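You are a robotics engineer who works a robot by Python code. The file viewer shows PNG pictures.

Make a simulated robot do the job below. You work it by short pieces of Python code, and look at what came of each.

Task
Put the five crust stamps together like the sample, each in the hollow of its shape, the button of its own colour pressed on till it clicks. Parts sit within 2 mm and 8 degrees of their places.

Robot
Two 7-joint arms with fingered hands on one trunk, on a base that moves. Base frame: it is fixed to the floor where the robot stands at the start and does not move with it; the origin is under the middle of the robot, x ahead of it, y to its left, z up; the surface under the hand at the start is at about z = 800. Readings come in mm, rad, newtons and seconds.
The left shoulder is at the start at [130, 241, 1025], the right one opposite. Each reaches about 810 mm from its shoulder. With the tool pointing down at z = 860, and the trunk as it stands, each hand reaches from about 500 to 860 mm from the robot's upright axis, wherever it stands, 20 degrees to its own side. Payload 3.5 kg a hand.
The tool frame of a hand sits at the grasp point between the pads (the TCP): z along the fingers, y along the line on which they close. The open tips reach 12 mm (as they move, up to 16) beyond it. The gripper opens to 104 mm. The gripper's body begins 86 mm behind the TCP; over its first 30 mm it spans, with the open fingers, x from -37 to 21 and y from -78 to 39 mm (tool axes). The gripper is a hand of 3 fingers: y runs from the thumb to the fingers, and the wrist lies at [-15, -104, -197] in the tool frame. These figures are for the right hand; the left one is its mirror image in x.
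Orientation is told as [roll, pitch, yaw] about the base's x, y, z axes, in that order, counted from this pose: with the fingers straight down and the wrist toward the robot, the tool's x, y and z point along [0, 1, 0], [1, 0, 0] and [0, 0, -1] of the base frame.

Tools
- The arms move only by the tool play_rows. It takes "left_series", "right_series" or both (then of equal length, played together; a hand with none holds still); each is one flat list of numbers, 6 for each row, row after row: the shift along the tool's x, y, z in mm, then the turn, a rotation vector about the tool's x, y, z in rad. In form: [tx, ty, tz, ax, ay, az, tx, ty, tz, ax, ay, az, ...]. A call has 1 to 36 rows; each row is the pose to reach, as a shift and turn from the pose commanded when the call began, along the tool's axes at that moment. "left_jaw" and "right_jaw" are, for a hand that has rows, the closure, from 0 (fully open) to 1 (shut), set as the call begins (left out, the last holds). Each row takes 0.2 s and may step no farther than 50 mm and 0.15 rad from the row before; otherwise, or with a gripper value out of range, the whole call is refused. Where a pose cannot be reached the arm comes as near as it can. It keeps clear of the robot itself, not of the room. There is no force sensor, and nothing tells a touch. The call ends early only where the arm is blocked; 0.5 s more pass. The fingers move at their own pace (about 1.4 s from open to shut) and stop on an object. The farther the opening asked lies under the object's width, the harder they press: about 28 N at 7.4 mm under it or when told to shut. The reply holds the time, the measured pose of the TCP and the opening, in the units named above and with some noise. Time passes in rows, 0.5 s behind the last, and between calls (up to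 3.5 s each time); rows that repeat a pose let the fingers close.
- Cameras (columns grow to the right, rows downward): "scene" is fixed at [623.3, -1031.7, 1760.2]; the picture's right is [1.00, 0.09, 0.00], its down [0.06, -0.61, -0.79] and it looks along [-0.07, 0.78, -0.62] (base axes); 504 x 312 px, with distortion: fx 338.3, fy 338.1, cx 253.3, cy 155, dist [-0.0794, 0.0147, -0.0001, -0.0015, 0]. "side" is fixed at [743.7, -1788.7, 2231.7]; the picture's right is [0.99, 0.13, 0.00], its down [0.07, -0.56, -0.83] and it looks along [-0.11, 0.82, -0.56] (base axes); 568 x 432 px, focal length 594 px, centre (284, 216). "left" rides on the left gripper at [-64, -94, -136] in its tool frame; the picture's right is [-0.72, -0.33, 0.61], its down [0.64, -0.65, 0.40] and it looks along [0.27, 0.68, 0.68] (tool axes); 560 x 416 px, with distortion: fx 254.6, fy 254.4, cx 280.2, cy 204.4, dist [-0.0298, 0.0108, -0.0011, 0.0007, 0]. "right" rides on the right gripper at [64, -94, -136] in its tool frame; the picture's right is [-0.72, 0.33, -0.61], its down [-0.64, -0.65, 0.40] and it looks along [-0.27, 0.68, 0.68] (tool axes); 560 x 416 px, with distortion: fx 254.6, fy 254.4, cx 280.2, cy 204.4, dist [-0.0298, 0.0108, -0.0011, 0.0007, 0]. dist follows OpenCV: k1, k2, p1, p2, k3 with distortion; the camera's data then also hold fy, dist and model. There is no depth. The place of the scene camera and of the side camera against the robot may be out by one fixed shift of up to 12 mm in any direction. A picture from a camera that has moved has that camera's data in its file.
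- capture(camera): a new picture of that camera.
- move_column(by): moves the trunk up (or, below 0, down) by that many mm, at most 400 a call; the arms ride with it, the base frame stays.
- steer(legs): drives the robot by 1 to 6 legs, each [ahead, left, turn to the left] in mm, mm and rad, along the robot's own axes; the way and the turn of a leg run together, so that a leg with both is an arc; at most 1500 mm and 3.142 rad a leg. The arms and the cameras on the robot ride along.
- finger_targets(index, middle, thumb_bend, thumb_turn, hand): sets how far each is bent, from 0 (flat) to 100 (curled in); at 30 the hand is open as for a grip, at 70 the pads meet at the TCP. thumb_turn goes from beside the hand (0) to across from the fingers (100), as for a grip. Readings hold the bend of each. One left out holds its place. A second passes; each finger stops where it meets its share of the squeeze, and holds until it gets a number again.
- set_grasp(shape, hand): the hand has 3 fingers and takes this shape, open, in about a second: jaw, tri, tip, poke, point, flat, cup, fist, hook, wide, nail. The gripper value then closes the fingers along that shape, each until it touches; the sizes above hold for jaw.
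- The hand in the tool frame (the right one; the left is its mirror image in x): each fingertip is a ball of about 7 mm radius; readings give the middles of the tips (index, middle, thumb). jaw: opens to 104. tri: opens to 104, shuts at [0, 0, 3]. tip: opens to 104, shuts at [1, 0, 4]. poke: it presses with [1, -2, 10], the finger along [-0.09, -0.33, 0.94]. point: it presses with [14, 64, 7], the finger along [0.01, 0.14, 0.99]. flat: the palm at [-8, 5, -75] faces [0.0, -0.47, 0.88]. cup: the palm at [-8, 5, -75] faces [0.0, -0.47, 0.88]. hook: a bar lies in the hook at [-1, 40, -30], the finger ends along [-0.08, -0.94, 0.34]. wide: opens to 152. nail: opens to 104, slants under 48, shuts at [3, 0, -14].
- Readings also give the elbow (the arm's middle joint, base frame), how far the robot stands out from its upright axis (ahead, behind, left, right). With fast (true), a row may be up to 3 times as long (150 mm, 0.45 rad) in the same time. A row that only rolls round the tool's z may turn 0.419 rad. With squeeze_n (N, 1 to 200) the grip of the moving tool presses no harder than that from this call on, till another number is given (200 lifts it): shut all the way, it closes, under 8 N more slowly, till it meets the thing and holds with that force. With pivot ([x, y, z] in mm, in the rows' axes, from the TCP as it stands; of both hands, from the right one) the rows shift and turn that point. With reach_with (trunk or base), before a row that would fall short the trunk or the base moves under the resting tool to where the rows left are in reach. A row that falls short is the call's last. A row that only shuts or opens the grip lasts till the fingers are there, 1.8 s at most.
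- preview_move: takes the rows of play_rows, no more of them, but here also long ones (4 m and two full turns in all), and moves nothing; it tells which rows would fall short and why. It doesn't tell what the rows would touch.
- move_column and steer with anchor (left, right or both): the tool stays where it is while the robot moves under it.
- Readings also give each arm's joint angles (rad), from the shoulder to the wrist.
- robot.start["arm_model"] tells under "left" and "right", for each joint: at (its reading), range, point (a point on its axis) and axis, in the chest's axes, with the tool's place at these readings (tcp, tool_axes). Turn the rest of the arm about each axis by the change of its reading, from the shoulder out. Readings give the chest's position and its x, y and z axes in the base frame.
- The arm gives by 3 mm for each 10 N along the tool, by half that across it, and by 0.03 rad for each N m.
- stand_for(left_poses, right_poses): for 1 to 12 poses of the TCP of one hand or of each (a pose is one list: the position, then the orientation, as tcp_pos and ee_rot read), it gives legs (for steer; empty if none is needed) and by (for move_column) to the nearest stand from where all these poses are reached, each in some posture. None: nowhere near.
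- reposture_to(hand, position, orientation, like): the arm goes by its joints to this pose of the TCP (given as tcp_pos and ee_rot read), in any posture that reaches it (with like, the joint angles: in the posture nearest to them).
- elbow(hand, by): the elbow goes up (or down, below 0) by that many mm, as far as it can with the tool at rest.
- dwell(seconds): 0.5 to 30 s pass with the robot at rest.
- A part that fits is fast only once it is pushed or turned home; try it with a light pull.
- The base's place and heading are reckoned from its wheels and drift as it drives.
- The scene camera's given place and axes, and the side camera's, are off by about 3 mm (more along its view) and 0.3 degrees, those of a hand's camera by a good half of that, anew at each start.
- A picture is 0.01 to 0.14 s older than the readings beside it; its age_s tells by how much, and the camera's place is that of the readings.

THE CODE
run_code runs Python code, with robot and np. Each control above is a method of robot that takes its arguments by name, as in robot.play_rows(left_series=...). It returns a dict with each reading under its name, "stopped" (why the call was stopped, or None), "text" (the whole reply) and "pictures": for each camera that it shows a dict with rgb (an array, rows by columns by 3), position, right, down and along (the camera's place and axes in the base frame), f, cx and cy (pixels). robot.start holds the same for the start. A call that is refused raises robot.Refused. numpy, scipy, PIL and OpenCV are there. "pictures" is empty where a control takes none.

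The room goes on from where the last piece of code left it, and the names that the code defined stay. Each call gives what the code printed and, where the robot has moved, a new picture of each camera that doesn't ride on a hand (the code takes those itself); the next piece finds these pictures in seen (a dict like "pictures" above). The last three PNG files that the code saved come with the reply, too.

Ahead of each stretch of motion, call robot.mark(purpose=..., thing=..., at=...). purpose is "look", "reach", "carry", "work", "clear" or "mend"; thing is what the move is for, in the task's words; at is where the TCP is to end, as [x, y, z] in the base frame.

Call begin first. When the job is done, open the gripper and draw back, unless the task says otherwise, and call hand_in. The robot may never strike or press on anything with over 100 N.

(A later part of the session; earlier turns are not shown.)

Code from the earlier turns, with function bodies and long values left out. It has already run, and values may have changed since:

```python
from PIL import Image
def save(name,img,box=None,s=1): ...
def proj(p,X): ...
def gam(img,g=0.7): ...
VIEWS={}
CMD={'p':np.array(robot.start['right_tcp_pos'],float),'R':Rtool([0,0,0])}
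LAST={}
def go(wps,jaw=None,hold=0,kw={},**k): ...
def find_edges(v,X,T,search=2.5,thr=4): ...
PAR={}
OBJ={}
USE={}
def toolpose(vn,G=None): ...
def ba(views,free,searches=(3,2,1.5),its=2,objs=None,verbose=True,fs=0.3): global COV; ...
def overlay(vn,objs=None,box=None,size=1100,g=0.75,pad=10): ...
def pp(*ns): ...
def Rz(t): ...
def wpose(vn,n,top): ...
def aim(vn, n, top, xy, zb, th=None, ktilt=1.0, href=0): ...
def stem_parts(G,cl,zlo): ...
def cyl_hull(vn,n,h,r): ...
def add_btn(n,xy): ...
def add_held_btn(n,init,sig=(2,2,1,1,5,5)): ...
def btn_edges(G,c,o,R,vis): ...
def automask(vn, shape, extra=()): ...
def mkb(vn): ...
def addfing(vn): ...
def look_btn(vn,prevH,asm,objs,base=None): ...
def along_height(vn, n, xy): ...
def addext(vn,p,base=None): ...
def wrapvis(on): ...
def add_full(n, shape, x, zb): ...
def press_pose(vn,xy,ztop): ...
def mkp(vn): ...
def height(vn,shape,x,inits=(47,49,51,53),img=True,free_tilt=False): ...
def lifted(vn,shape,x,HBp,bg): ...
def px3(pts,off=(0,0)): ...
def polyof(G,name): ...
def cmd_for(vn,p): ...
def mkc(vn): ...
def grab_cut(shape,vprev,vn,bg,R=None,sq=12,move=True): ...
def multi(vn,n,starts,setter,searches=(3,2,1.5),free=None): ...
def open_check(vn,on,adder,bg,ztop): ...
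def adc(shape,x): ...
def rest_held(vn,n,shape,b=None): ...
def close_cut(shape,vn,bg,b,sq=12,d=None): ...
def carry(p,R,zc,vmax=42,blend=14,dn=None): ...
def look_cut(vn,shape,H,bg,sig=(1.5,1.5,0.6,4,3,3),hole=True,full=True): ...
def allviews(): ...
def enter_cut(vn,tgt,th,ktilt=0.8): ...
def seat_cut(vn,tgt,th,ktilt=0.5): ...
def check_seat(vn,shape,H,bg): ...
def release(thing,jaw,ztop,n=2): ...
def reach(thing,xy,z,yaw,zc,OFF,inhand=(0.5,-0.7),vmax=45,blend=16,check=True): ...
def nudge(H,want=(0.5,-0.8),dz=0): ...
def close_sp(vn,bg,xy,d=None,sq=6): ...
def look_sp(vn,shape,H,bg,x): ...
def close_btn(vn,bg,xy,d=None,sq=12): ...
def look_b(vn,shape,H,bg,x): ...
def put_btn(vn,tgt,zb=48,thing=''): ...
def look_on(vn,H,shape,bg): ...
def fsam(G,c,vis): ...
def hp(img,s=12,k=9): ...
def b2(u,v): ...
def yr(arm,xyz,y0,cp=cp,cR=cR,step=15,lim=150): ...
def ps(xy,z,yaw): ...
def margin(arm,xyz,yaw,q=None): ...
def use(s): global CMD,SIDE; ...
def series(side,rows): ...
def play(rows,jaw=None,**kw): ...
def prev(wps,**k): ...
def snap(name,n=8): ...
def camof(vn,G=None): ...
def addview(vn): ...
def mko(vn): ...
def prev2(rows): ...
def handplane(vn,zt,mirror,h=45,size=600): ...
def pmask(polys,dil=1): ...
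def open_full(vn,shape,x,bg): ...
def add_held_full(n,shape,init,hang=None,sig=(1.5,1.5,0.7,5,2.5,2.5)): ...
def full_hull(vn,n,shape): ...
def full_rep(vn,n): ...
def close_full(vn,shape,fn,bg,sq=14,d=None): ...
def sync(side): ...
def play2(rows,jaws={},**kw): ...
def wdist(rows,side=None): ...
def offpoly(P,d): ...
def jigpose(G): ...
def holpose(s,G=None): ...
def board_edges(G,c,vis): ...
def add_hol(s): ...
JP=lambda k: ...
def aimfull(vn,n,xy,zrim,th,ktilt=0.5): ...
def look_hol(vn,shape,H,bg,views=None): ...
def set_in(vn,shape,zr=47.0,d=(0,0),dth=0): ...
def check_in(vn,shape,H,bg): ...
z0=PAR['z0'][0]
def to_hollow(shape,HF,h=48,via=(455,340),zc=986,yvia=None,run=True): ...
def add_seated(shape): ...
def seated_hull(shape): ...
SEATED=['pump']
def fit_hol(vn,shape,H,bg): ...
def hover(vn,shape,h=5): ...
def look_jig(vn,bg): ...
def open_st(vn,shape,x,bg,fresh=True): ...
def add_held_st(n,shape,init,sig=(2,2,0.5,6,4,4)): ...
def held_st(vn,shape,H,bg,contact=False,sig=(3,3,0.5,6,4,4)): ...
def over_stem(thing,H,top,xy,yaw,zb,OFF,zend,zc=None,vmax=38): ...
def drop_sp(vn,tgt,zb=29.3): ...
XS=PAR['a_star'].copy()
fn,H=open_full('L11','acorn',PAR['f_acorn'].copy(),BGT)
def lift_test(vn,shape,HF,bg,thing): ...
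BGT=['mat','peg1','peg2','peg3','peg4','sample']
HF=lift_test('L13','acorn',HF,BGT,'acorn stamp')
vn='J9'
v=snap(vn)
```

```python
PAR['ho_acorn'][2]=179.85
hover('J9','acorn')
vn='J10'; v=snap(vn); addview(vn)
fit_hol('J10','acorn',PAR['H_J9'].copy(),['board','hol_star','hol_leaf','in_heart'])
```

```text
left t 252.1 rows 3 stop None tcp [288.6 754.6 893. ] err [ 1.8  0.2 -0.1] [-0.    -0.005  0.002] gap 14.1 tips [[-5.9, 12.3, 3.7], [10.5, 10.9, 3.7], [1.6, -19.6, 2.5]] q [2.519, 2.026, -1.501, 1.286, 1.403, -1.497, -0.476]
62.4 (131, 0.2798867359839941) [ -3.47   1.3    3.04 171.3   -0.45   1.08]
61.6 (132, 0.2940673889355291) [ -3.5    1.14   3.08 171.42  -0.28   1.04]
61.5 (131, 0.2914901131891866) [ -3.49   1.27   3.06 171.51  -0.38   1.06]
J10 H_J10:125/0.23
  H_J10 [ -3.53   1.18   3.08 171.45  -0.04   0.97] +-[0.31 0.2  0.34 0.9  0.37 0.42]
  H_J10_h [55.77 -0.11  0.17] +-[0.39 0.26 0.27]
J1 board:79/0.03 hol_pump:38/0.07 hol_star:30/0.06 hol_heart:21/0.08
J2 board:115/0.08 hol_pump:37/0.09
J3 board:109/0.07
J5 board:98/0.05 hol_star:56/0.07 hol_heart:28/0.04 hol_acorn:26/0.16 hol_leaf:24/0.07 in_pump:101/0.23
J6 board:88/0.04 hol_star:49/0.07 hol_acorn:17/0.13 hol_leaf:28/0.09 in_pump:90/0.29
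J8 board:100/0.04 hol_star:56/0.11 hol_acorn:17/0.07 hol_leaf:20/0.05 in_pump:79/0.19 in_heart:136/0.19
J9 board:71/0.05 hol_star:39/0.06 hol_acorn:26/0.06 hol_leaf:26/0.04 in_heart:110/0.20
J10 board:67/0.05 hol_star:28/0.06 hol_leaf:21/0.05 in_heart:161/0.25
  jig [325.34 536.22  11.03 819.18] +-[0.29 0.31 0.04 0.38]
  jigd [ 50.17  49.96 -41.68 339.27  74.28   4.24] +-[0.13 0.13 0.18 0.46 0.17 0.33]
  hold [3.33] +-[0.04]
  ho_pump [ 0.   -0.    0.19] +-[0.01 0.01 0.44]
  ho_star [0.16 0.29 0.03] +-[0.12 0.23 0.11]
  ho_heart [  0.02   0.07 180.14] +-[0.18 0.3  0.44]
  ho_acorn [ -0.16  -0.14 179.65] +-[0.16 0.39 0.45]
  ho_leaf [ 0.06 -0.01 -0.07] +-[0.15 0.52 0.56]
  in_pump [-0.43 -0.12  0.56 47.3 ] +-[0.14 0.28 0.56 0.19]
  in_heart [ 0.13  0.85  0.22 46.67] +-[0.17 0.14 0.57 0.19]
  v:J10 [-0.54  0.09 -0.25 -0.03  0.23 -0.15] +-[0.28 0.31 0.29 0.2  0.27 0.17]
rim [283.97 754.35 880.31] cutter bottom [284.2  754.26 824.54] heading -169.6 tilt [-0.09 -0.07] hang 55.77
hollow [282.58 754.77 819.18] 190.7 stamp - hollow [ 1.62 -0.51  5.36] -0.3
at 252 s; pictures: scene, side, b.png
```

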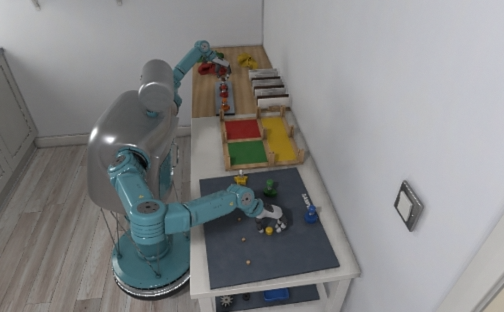

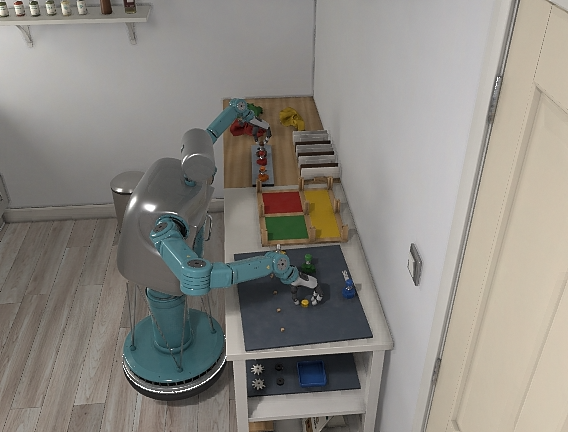

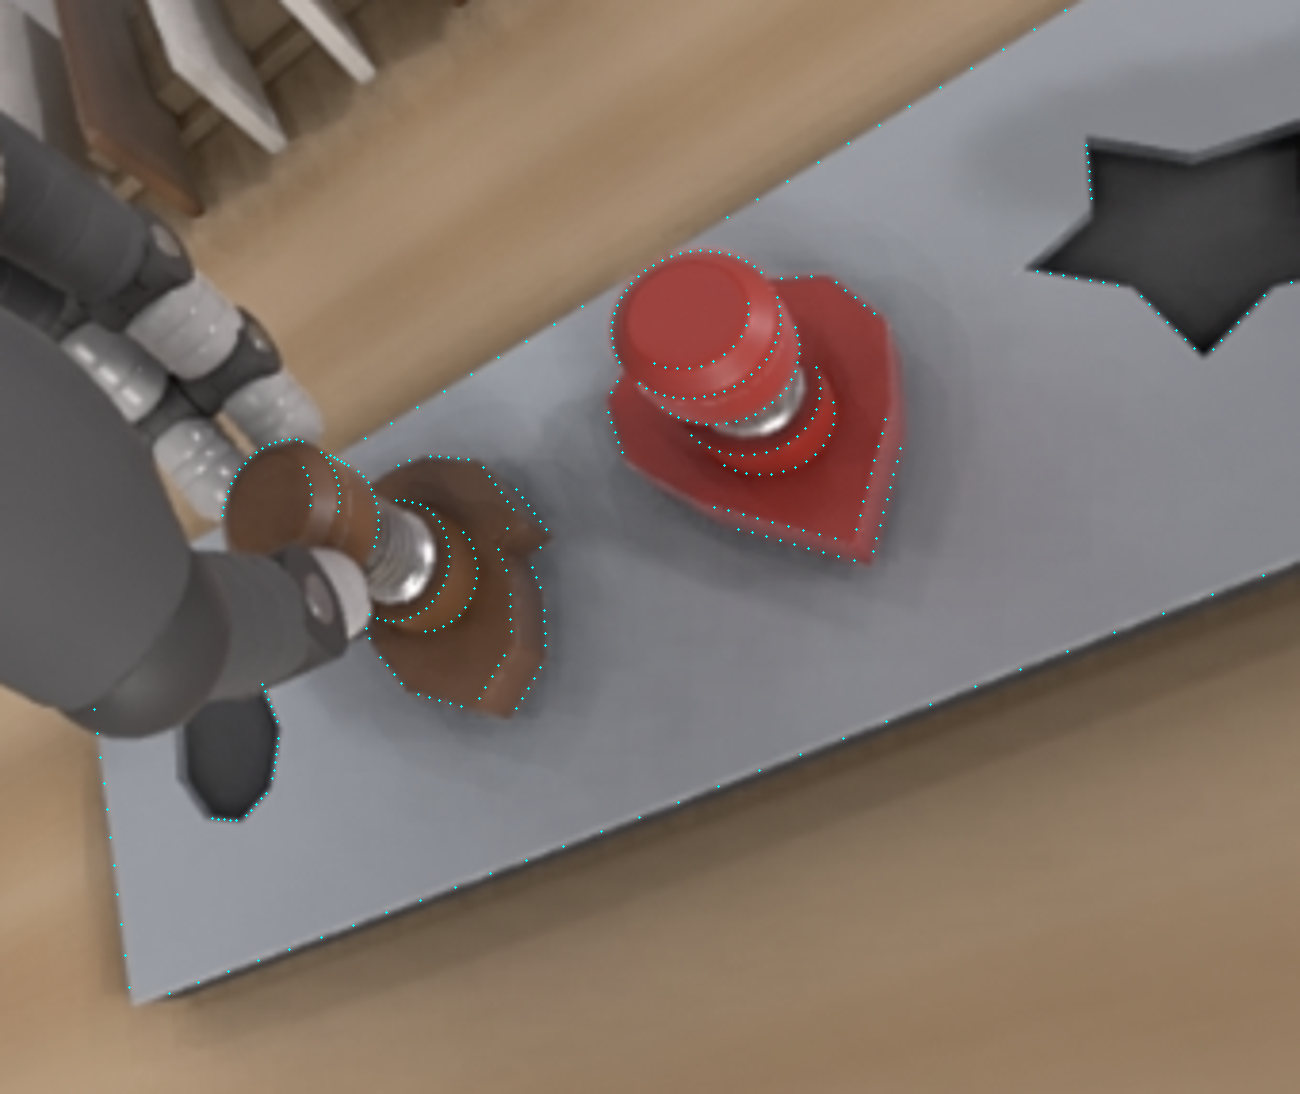

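```python
set_in('J10','acorn',zr=47.4,d=np.array([0.3,0]))
check_in('J11','acorn',PAR['H_J10'].copy(),['board','hol_star','hol_leaf','in_heart'])
```

```text
left t 253.4 rows 4 stop None tcp [285.8 754.1 881.2] err [ 0.3 -0.9  1.9] [ 0.001  0.001 -0.005] gap 15.4 tips [[-6.5, 10.9, 3.8], [11.1, 10.2, 4.1], [1.6, -19.6, 2.5]] q [2.515, 2.044, -1.527, 1.29, 1.408, -1.475, -0.485]
45 40.6 [ -3.01   1.26   3.07 172.24   1.61   1.36] [44.68 -0.03 -0.06]
47 61.0 [ -3.26   1.41   3.24 173.65  -0.22   0.76] [50.26 -0.03  0.15]
49 61.0 [ -3.27   1.41   3.24 173.67  -0.22   0.76] [50.26 -0.03  0.15]
51.5 61.2 [ -3.27   1.42   3.24 173.64  -0.23   0.76] [50.26 -0.03  0.15]
54 60.3 [ -3.29   1.41   3.25 173.27  -0.22   0.71] [50.52 -0.03  0.15]
rim [281.55 755.26 869.76] cutter bottom [281.55 755.07 819.5 ] heading -167.4 tilt [0.06 0.06] hang 50.26
stamp - hollow [-1.03  0.3   0.33] 1.9 rim over board 50.6
  v:J11 [-0.34  0.19  1.28  0.02  0.04  0.17]
at 253 s; pictures: scene, side, b.png
```

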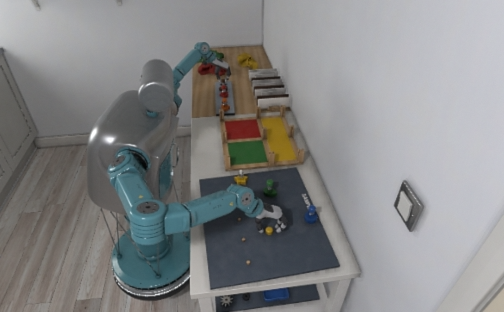

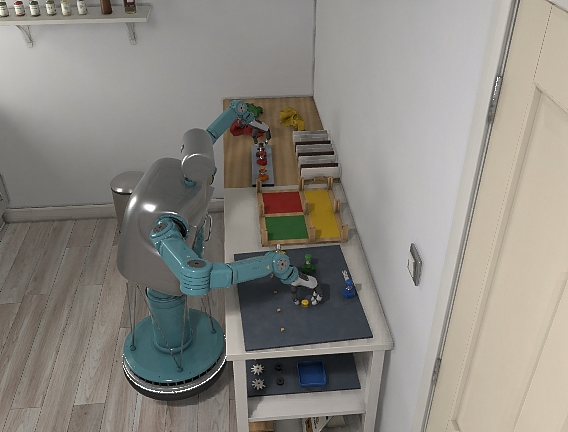

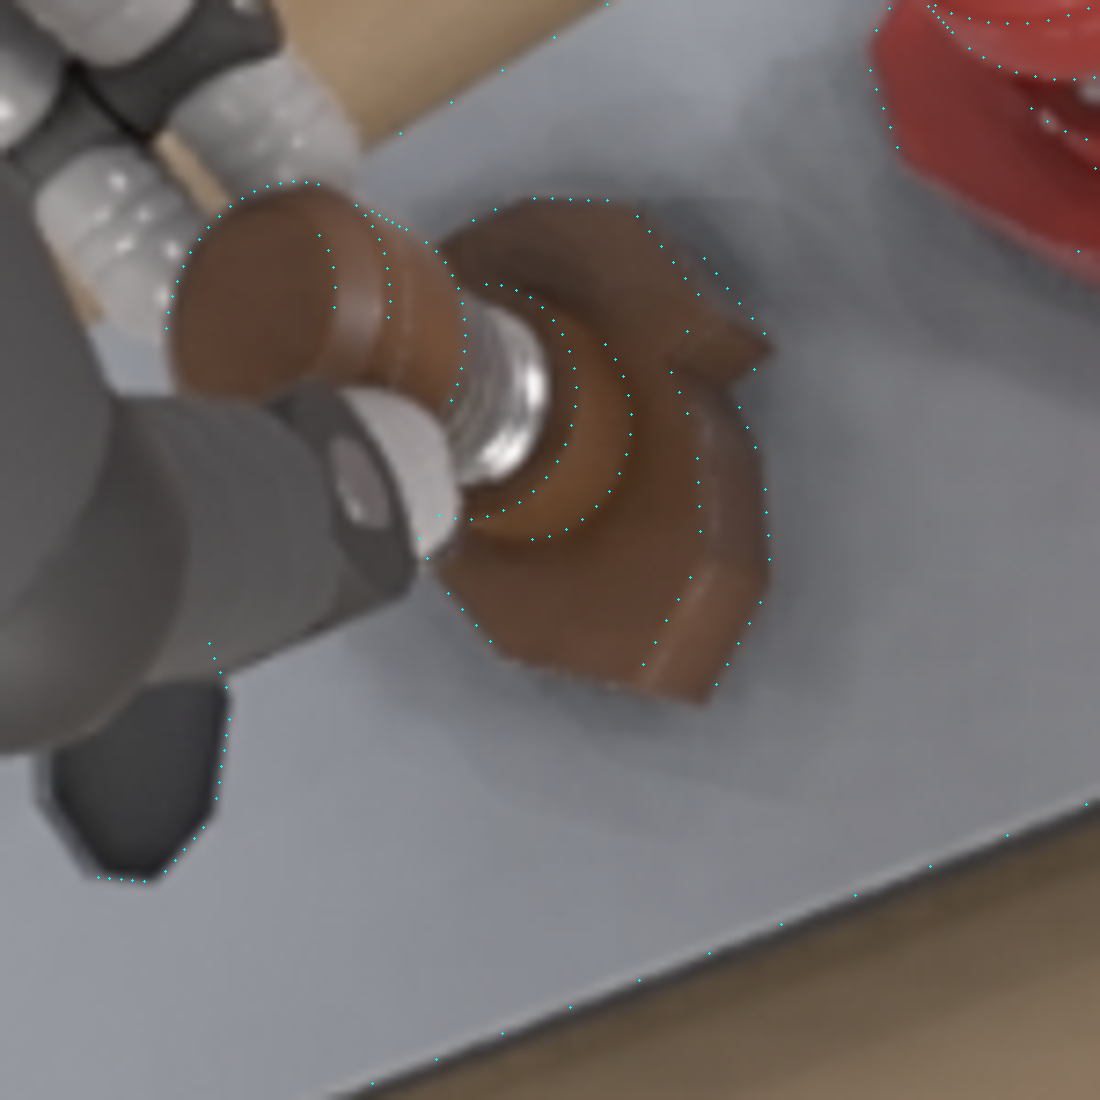

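```python
def retry_in(vn,shape,d,dth,up=3.2,down=0.3):
    a=CMD['p'].copy(); o,R,th=wpose(vn,'H_'+vn,PAR['dbt'][0]); tp,_=toolpose(vn)
    D=Rz(dth); sh=np.r_[d,0]+(D@(tp-o)-(tp-o)); sh[2]=0; R2=D@CMD['R']
    play([(a+sh*0.5+[0,0,up],R2),(a+sh+[0,0,up],R2),(a+sh+[0,0,up*0.4],R2),(a+sh-[0,0,down],R2)])
retry_in('J11','acorn',[1.0,-0.3],-1.6)
check_in('J12','acorn',PAR['H_J11'].copy(),['board','hol_star','hol_leaf','in_heart'])
```

```text
left t 254.5 rows 4 stop None tcp [287.1 754.4 880. ] err [ 0.6 -0.2  1. ] [0.    0.003 0.004] gap 14.0 tips [[-5.9, 11.9, 4.5], [10.9, 10.9, 4.2], [0.4, -20.4, 3.4]] q [2.515, 2.04, -1.534, 1.278, 1.422, -1.473, -0.513]
45 65.9 [ -3.26   1.03   3.15 174.68  -0.19   1.47] [47.55 -0.01 -0.06]
47 66.4 [ -3.36   0.94   3.19 174.64  -0.04   1.3 ] [47.75  0.   -0.04]
49 66.6 [ -3.34   0.95   3.18 174.57  -0.04   1.32] [47.76 -0.   -0.04]
51.5 66.7 [ -3.34   0.94   3.19 174.53  -0.05   1.32] [47.76  0.   -0.04]
54 65.7 [ -3.35   0.9    3.19 174.43   0.02   1.32] [47.8  -0.03  0.  ]
rim [282.5  754.96 867.24] cutter bottom [281.9  754.96 819.49] heading -167.7 tilt [0.71 0.04] hang 47.76
stamp - hollow [-0.68  0.19  0.31] 1.6 rim over board 48.1
  v:J12 [-0.23  0.4   0.54  0.05 -0.06 -0.11]
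at 254 s; pictures: scene, side, b.png
```

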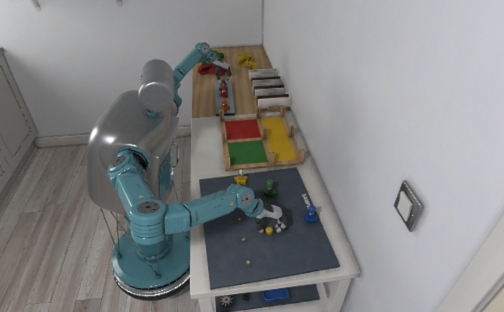

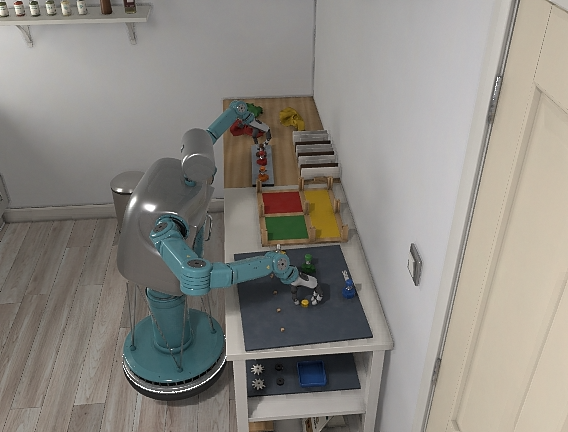

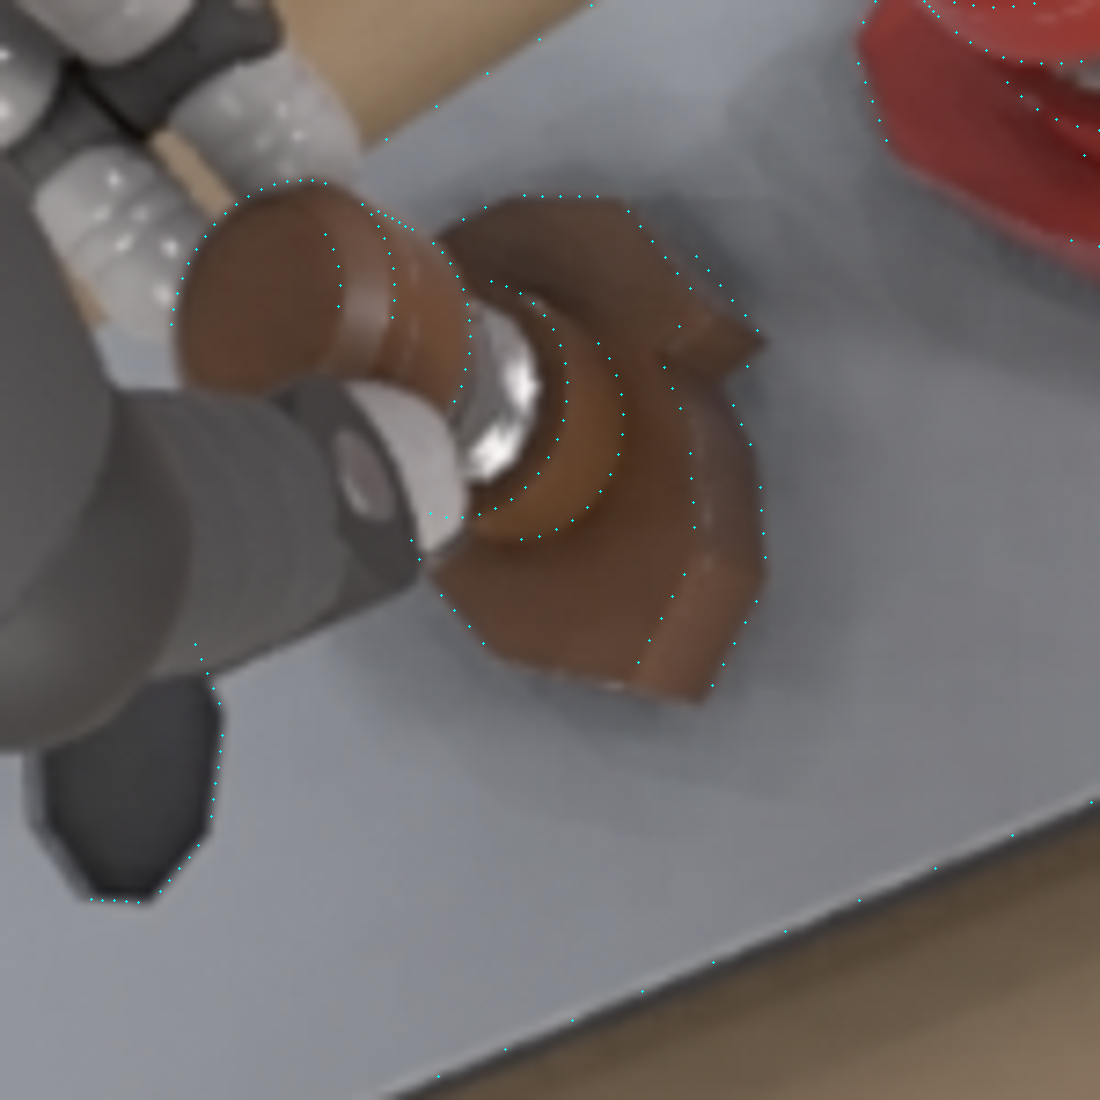

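```python
a=CMD['p'].copy()
release('acorn stamp',0.6,960)
go([(np.r_[a[:2],960],CMD['R'])],vmax=40)
add_seated('acorn'); SEATED.append('acorn')
look_jig('J13',['board','hol_star','hol_leaf','in_heart','in_acorn'])
import shutil; shutil.copy('b.png','c.png')
use('right')
BGU=['mat','peg2','peg3','peg4','peg5','sample','f_leaf']
H=open_check('y1','k_starb',lambda on:add_btn(on,PAR['k_star'].copy()),BGU,PAR['dbt'][0])
```

```text
left t 256.0 rows 2 stop None tcp [287.1 754.3 880.1] err [ 0.6 -0.3  1.1] [0.001 0.001 0.003] gap 40.4 tips [[-6.1, 28.1, 3.6], [11.0, 27.2, 3.6], [-0.5, -29.0, 3.7]] q [2.515, 2.039, -1.534, 1.278, 1.422, -1.473, -0.513]
left t 257.2 rows 4 stop None tcp [285.5 754.3 960.5] err [-1.  -0.3  0.5] [ 0.002 -0.001  0.004] gap 40.4 tips [[-6.1, 28.1, 3.6], [11.0, 27.2, 3.6], [-0.5, -29.0, 3.7]] q [2.466, 1.887, -1.269, 1.176, 1.344, -1.682, -0.497]
J1 board:79/0.03 hol_pump:38/0.07 hol_star:30/0.07 hol_heart:21/0.08
J2 board:115/0.08 hol_pump:37/0.08
J3 board:109/0.08
J5 board:98/0.04 hol_star:56/0.08 hol_heart:28/0.04 hol_acorn:26/0.15 hol_leaf:24/0.07 in_pump:101/0.24
J6 board:88/0.04 hol_star:49/0.07 hol_acorn:17/0.13 hol_leaf:28/0.08 in_pump:90/0.32
J8 board:100/0.04 hol_star:56/0.10 hol_acorn:17/0.07 hol_leaf:20/0.05 in_pump:79/0.19 in_heart:137/0.21
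J9 board:71/0.05 hol_star:39/0.07 hol_acorn:25/0.08 hol_leaf:26/0.04 in_heart:110/0.20
J10 board:67/0.05 hol_star:28/0.05 hol_leaf:21/0.04 in_heart:161/0.26
J13 board:78/0.04 hol_star:40/0.05 hol_leaf:21/0.05 in_heart:99/0.18 in_acorn:121/0.17
  jig [325.23 536.16  11.04 819.3 ] +-[0.28 0.3  0.04 0.35]
  jigd [ 50.15  49.95 -41.66 339.07  74.25   4.26] +-[0.13 0.13 0.17 0.42 0.16 0.33]
  ho_pump [ 0.   -0.    0.17] +-[0.01 0.01 0.44]
  ho_star [0.16 0.31 0.05] +-[0.12 0.23 0.1 ]
  ho_heart [  0.01   0.09 180.15] +-[0.18 0.29 0.44]
  ho_acorn [ -0.16  -0.14 179.7 ] +-[0.16 0.39 0.44]
  ho_leaf [ 0.06 -0.03 -0.07] +-[0.14 0.52 0.54]
  in_pump [-0.44 -0.1   0.56 47.27] +-[0.14 0.27 0.56 0.18]
  in_heart [ 0.12  0.82  0.15 46.55] +-[0.17 0.14 0.56 0.17]
  in_acorn [-0.15  0.42  2.21 47.33] +-[0.17 0.2  1.12 0.4 ]
  v:J13 [ 0.9   0.43 -0.02  0.04  0.11 -0.15] +-[0.3  0.3  0.29 0.22 0.26 0.17]
y1 mat:31/0.14 peg3:20/0.17 sample:173/0.26 f_leaf:45/0.22 k_starb:55/0.11
y1 fit [ 609.21 -269.39  826.65] | cam [ 0.1  1.6 -0.3  0.5  2.7  0.8] | read [ 0.2  0.1 -0.9  0.6  1.   2.3] | cmd [ 1.7  0.4 -1.1 -0.6  1.6  3.4]
k_starb [ 608.47 -270.24] in hand [-0.97 -0.59  1.59]
at 257 s; pictures: scene, side, c.png, b.png
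```

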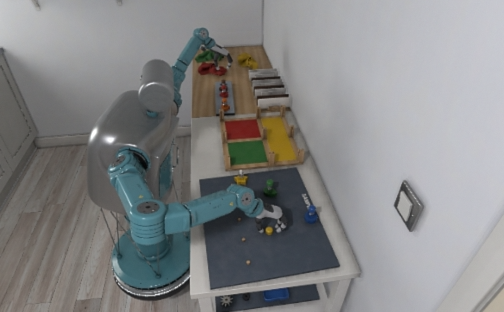

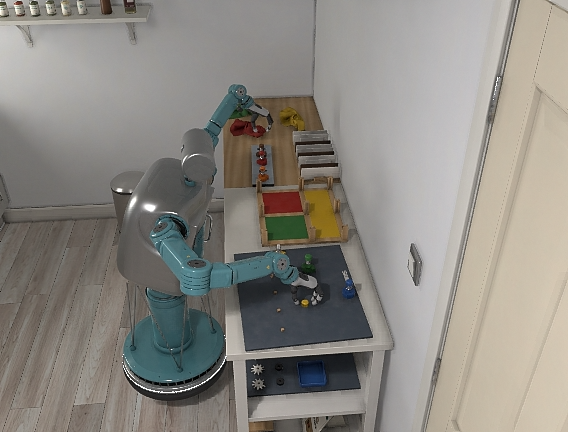

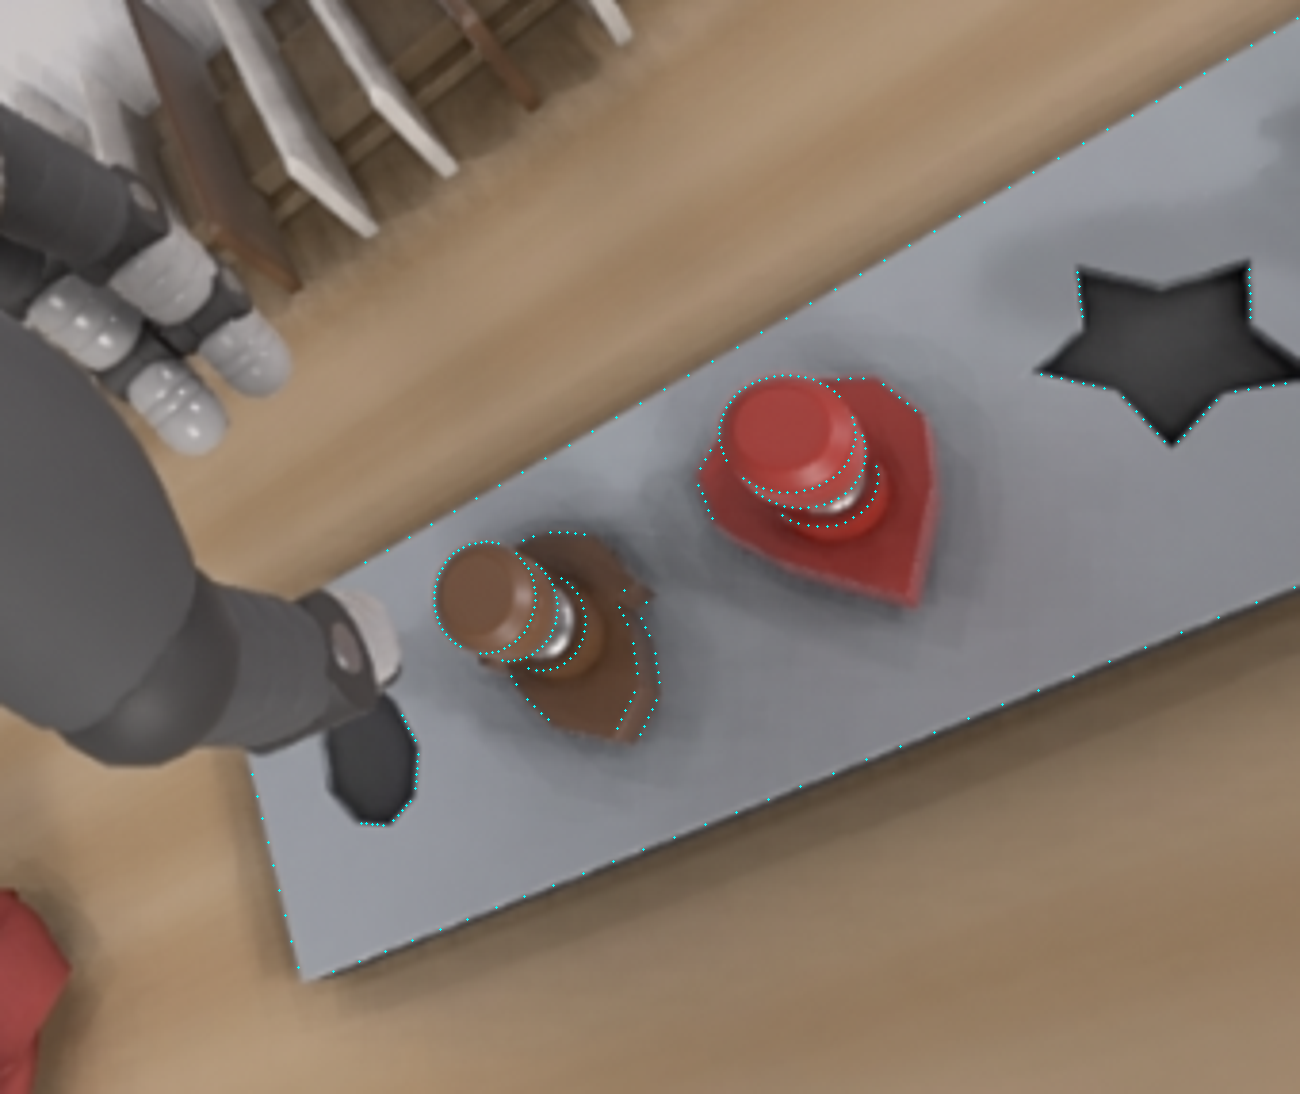

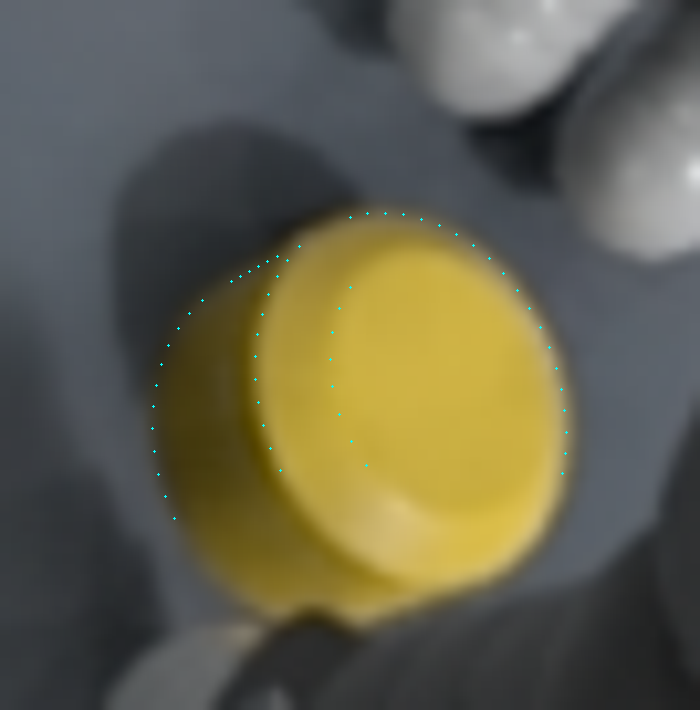

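```python
robot.mark(purpose='reach',thing='yellow button',at=[float(x) for x in CMD['p']])
H=close_btn('y2',BGU,PAR['k_starb'].copy())
assert abs(H[1])<2.5 and 14<LAST['right_finger_gap']<22
H[3]=0
over_stem('yellow button',H,PAR['dbt'][0],XS[:2],15,63.8,np.array([-1.2,-1.2,1.2]),z0+63,zc=900,vmax=44)
BGV=['mat','peg1','peg2','peg3','sample','f_leaf']
look_b('y3','star',H,BGV,XS)
```

```text
right t 258.9 rows 1 stop None tcp [ 609.3 -269.2  825.8] err [-1.6 -0.2  0.2] [ 0.001 -0.001 -0.001] gap 17.6 tips [[6.4, 14.2, 3.8], [-10.6, 13.8, 4.9], [0.5, -18.4, 3.0]] q [2.281, 1.025, -2.091, 1.866, 1.333, -0.792, 0.653]
30.3 (51, 0.23235206411886777) [ 608.96 -270.9 ]
30.0 (50, 0.21430071386861382) [ 609.19 -270.84]
26.5 (49, 0.2914568770483348) [ 608.77 -271.25]
in hand [ -0.69  -1.4    1.62 -17.82   0.     0.  ]
y2 fit [ 609.19 -269.35  826.61] | cam [ 0.1  1.6 -0.3  0.5  2.5  0.8] | read [ 0.1  0.2 -0.8  0.9  0.7  2.1] | cmd [ 1.7  0.4 -1.  -0.4  1.3  3.2]
every row is in reach
319.0
right t 261.5 rows 10 stop None tcp [478.1 -15.2 890.2] err [-2.9  0.4  1. ] [-0.002 -0.001 -0.003] gap 16.1 tips [[6.4, 14.2, 3.8], [-12.4, 14.2, 4.7], [0.0, -17.7, 3.1]] q [2.45, 0.367, -1.874, 2.189, 1.278, -1.196, 1.665]
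55.5 (89, 0.1339165724016544) [479.68 -18.27  27.13]
55.5 (89, 0.13468532731759605) [479.68 -18.28  27.14]
55.4 (89, 0.12646014932097063) [479.68 -18.28  27.14]
27.0 (48, 0.14923577660374426) [-0.36 -1.54  1.68 -0.    0.37 -0.22]
26.9 (47, 0.17024940441635436) [-0.3  -1.42  1.68  0.   -0.15 -0.01]
26.7 (46, 0.2683163254610728) [-0.58 -1.65  1.64  0.    0.8  -0.72]
y3 mat:18/0.06 peg1:20/0.07 peg2:20/0.05 H_y3:48/0.16 a2_star:89/0.12
  H_y3 [-0.36 -1.55  1.68  0.    0.39 -0.25] +-[0.43 0.25 0.45 1.   1.   1.57]
  a2_star [479.7  -18.23  27.12] +-[0.17 0.19 0.28]
y3 fit [479.03 -14.7  890.43] | cam [ 0.1  0.9 -1.1  0.8  1.1 -0.5] | read [-0.9 -0.5 -0.2 -0.7  0.9 -2.3] | cmd [ 1.9 -0.9 -1.2  1.   2.4  0.5]
bottom [479.16 -16.18 876.16] top [479.08 -16.28 892.16] over mat 63.9
at 262 s; pictures: scene, side, c.png, b.png
```

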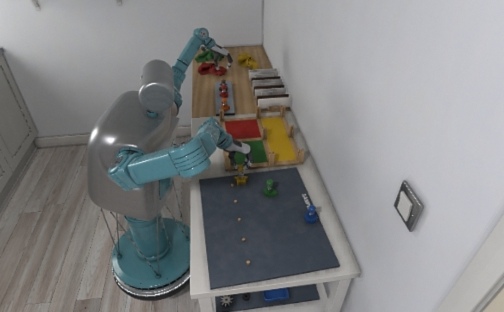

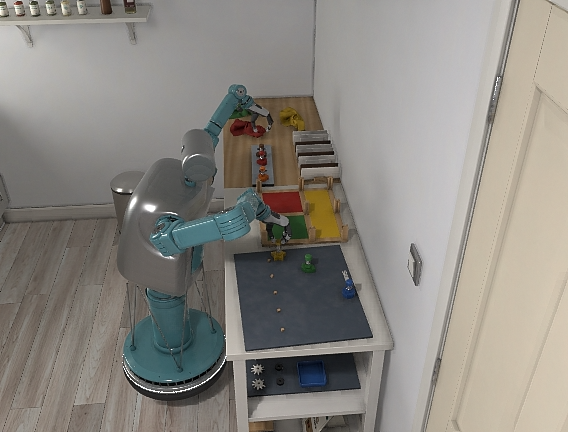

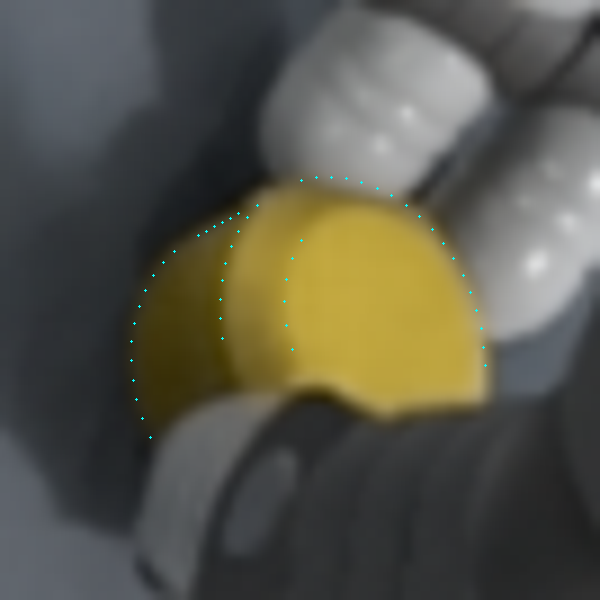

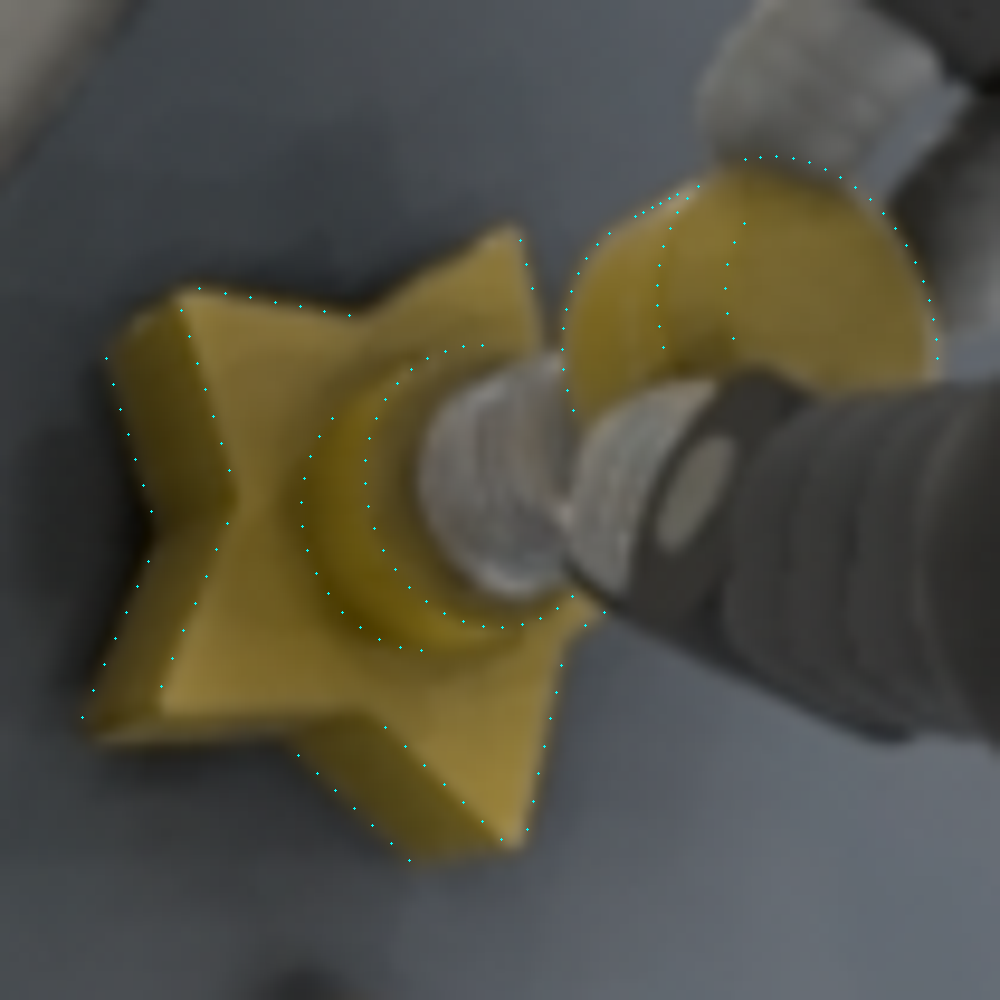

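```python
XS=PAR['a2_star'].copy()
p1,R1=aim('y3','H_y3',PAR['dbt'][0],XS[:2]+[-0.2,0.6],z0+61.8,None,0.0,9)
robot.mark(purpose='work',thing='yellow button',at=[float(p1[0]),float(p1[1]),875.])
play([(p1,R1)])
look_b('y4','star',PAR['H_y3'].copy(),BGV,XS)
```

```text
right t 262.0 rows 1 stop None tcp [480.3 -16.9 889.6] err [-1.   0.1  2.5] [-0.002 -0.001 -0.003] gap 16.0 tips [[6.4, 14.2, 3.8], [-12.4, 14.2, 4.7], [0.0, -17.7, 3.1]] q [2.447, 0.374, -1.878, 2.19, 1.274, -1.192, 1.66]
55.1 (92, 0.1563536159164176) [479.72 -18.33  27.1 ]
55.1 (91, 0.15480939188543238) [479.72 -18.33  27.1 ]
55.1 (92, 0.16093389312750953) [479.72 -18.34  27.1 ]
25.7 (46, 0.1876180742195758) [-0.3  -1.44  1.7   0.    0.01 -0.04]
25.6 (48, 0.26109648248092554) [-0.56 -1.63  1.66  0.    0.9  -0.63]
25.4 (46, 0.17708106184485178) [-0.34 -1.46  1.66 -0.    0.17 -0.04]
y4 mat:18/0.06 peg1:20/0.10 peg2:20/0.09 H_y4:46/0.14 a2_star:91/0.14
  H_y4 [-0.4  -1.54  1.67  0.    0.52 -0.28] +-[0.45 0.26 0.45 1.   1.02 1.58]
  a2_star [479.73 -18.27  27.08] +-[0.17 0.19 0.28]
y4 fit [480.29 -16.79 889.34] | cam [-0.   0.7 -0.4  1.   1.2  0.1] | read [ 0.  -0.1  0.3 -1.4 -0.1 -2.4] | cmd [ 1.1 -0.2 -2.2  0.3  1.4  0.4]
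bottom [480.36 -18.23 875.06] top [480.29 -18.38 891.06] over mat 62.8
at 262 s; pictures: scene, side, b.png
```

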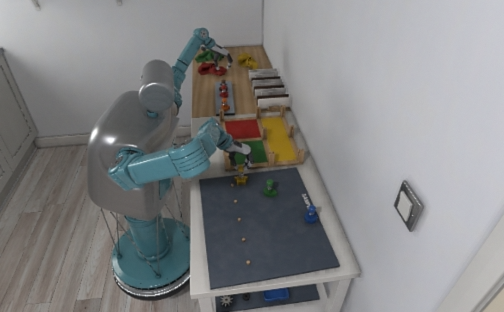

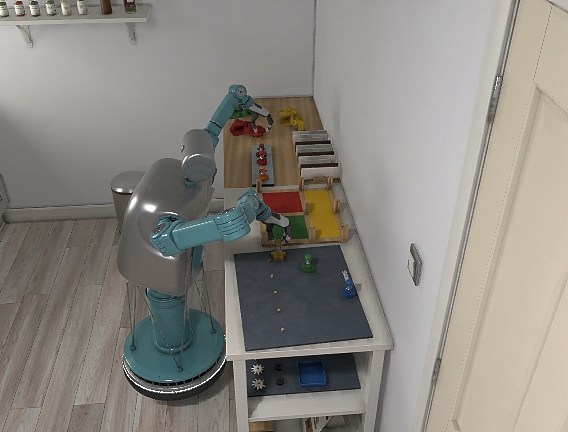

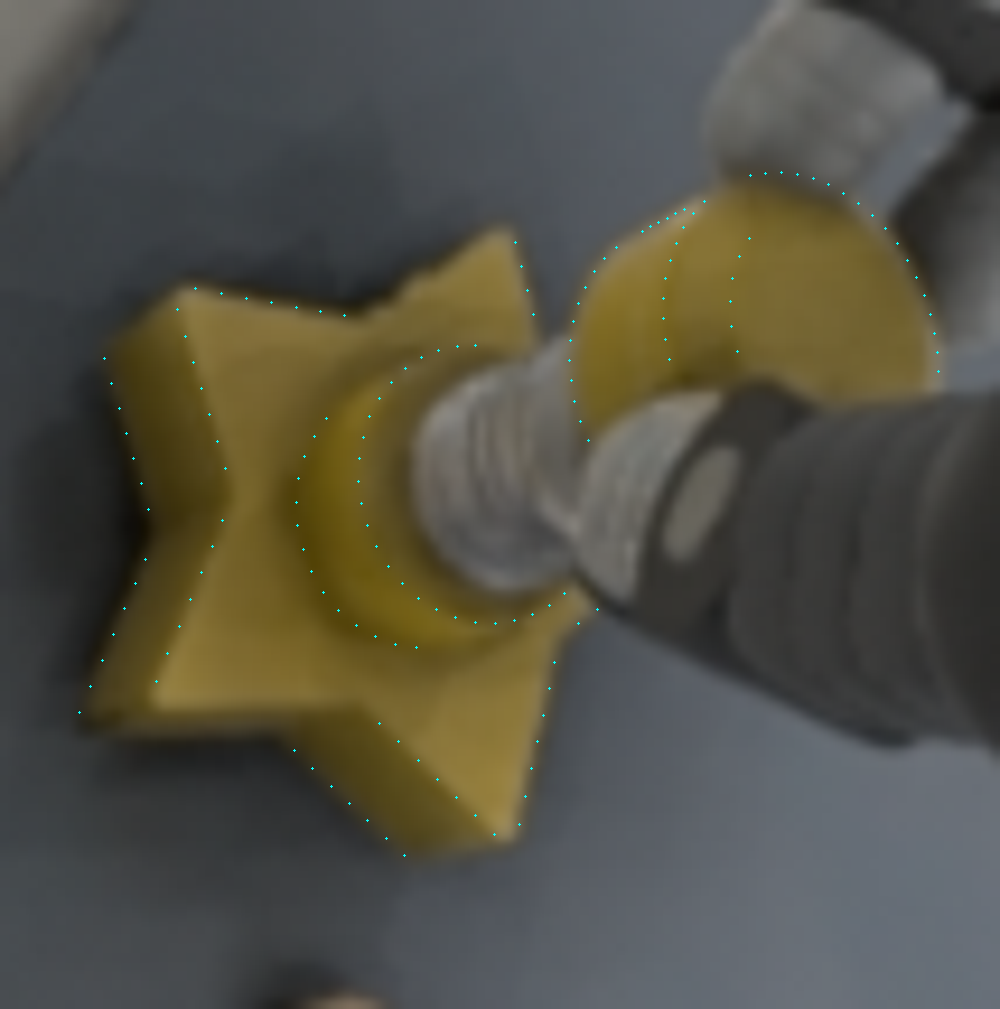

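```python
XS=PAR['a2_star'].copy()
put_btn('y4',XS[:2]+[0.2,0.3],zb=49.0,thing='yellow button')
n,a2=look_on('y5',PAR['H_y4'].copy(),'star',BGV)
```

```text
right t 263.4 rows 5 stop None tcp [479.9 -18.  876.7] err [-1.1 -1.3  3.3] [ 0.001 -0.005 -0.001] gap 16.0 tips [[6.4, 14.2, 3.8], [-12.4, 14.2, 4.7], [0.0, -17.7, 3.1]] q [2.421, 0.368, -1.895, 2.203, 1.225, -1.192, 1.689]
y5 mat:16/0.10 peg1:20/0.08 peg2:20/0.08 a2_star_y5:80/0.14 H_y5:43/0.22
  H_y5 [-0.07 -1.39  1.96  0.   -1.23 -0.36] +-[0.6  0.38 0.74 1.   1.48 2.25]
  a2_star_y5 [479.61 -18.38  27.01] +-[0.17 0.21 0.28]
y5 fit [479.93 -16.97 877.25] | cam [ 0.2  0.6  0.3  0.4  2.  -0.3] | read [-0.  -1.  -0.5  0.3  0.4 -1.5] | cmd [ 1.   0.3 -3.9 -1.   5.2 -0.7]
button bottom [480.47702587 -18.61717627 863.27234741] height over mat 50.98 top [480.20682692 -18.32836596 879.26745857]
rim height on the stem axis 51.80 across [0.06 0.17]
at 263 s; pictures: scene, side, a.png
```

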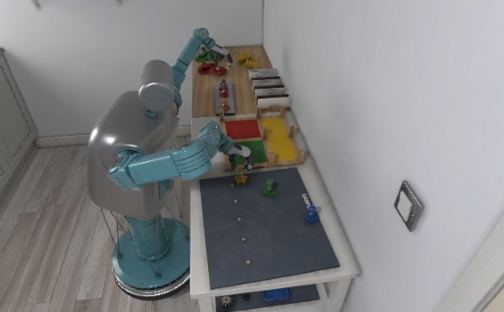

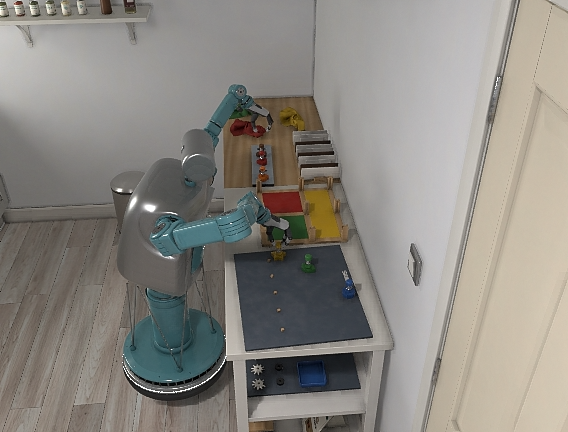

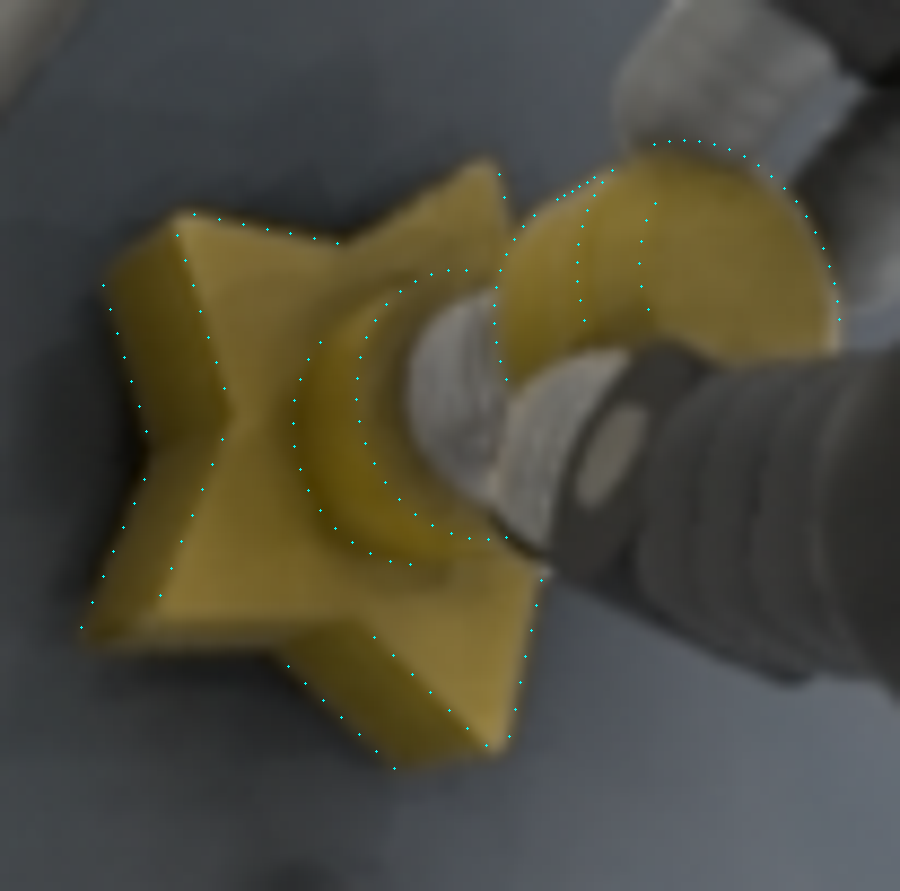

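```python
a=CMD['p'].copy(); R=CMD['R']
play([(a-[0,0,1.0],R),(a-[0,0,2.5],R),(a-[0,0,3.7],R)],jaw=1.0,squeeze_n=20)
n,a2=look_on('y6',PAR['H_y5'].copy(),'star',BGV)
```

```text
right t 264.3 rows 3 stop None tcp [480.9 -17.6 876.6] err [-0.1 -0.9  6.9] [ 0.003 -0.007 -0.003] gap 15.4 tips [[4.5, 13.6, 4.6], [-10.7, 13.1, 3.8], [0.0, -17.7, 3.1]] q [2.416, 0.368, -1.897, 2.203, 1.216, -1.192, 1.695]
y6 mat:16/0.09 peg1:20/0.10 peg2:20/0.07 a2_star_y6:79/0.18 H_y6:43/0.18
  H_y6 [ 0.08 -1.64  2.09  0.   -2.67 -0.84] +-[0.63 0.37 0.77 1.   1.29 2.32]
  a2_star_y6 [479.69 -18.47  26.91] +-[0.18 0.21 0.29]
y6 fit [480.22 -16.61 876.16] | cam [-0.1  0.6 -0.3 -0.6  0.8 -0.2] | read [ 0.7 -1.   0.4 -0.4  0.8 -2.3] | cmd [ 0.7 -0.  -6.5 -3.4  8.2  0.5]
button bottom [481.25749049 -18.77876425 862.32214227] height over mat 50.03 top [480.7056989  -18.17474097 878.30121239]
rim height on the stem axis 51.38 across [0.15 0.44]
at 264 s; pictures: scene, side, a.png
```

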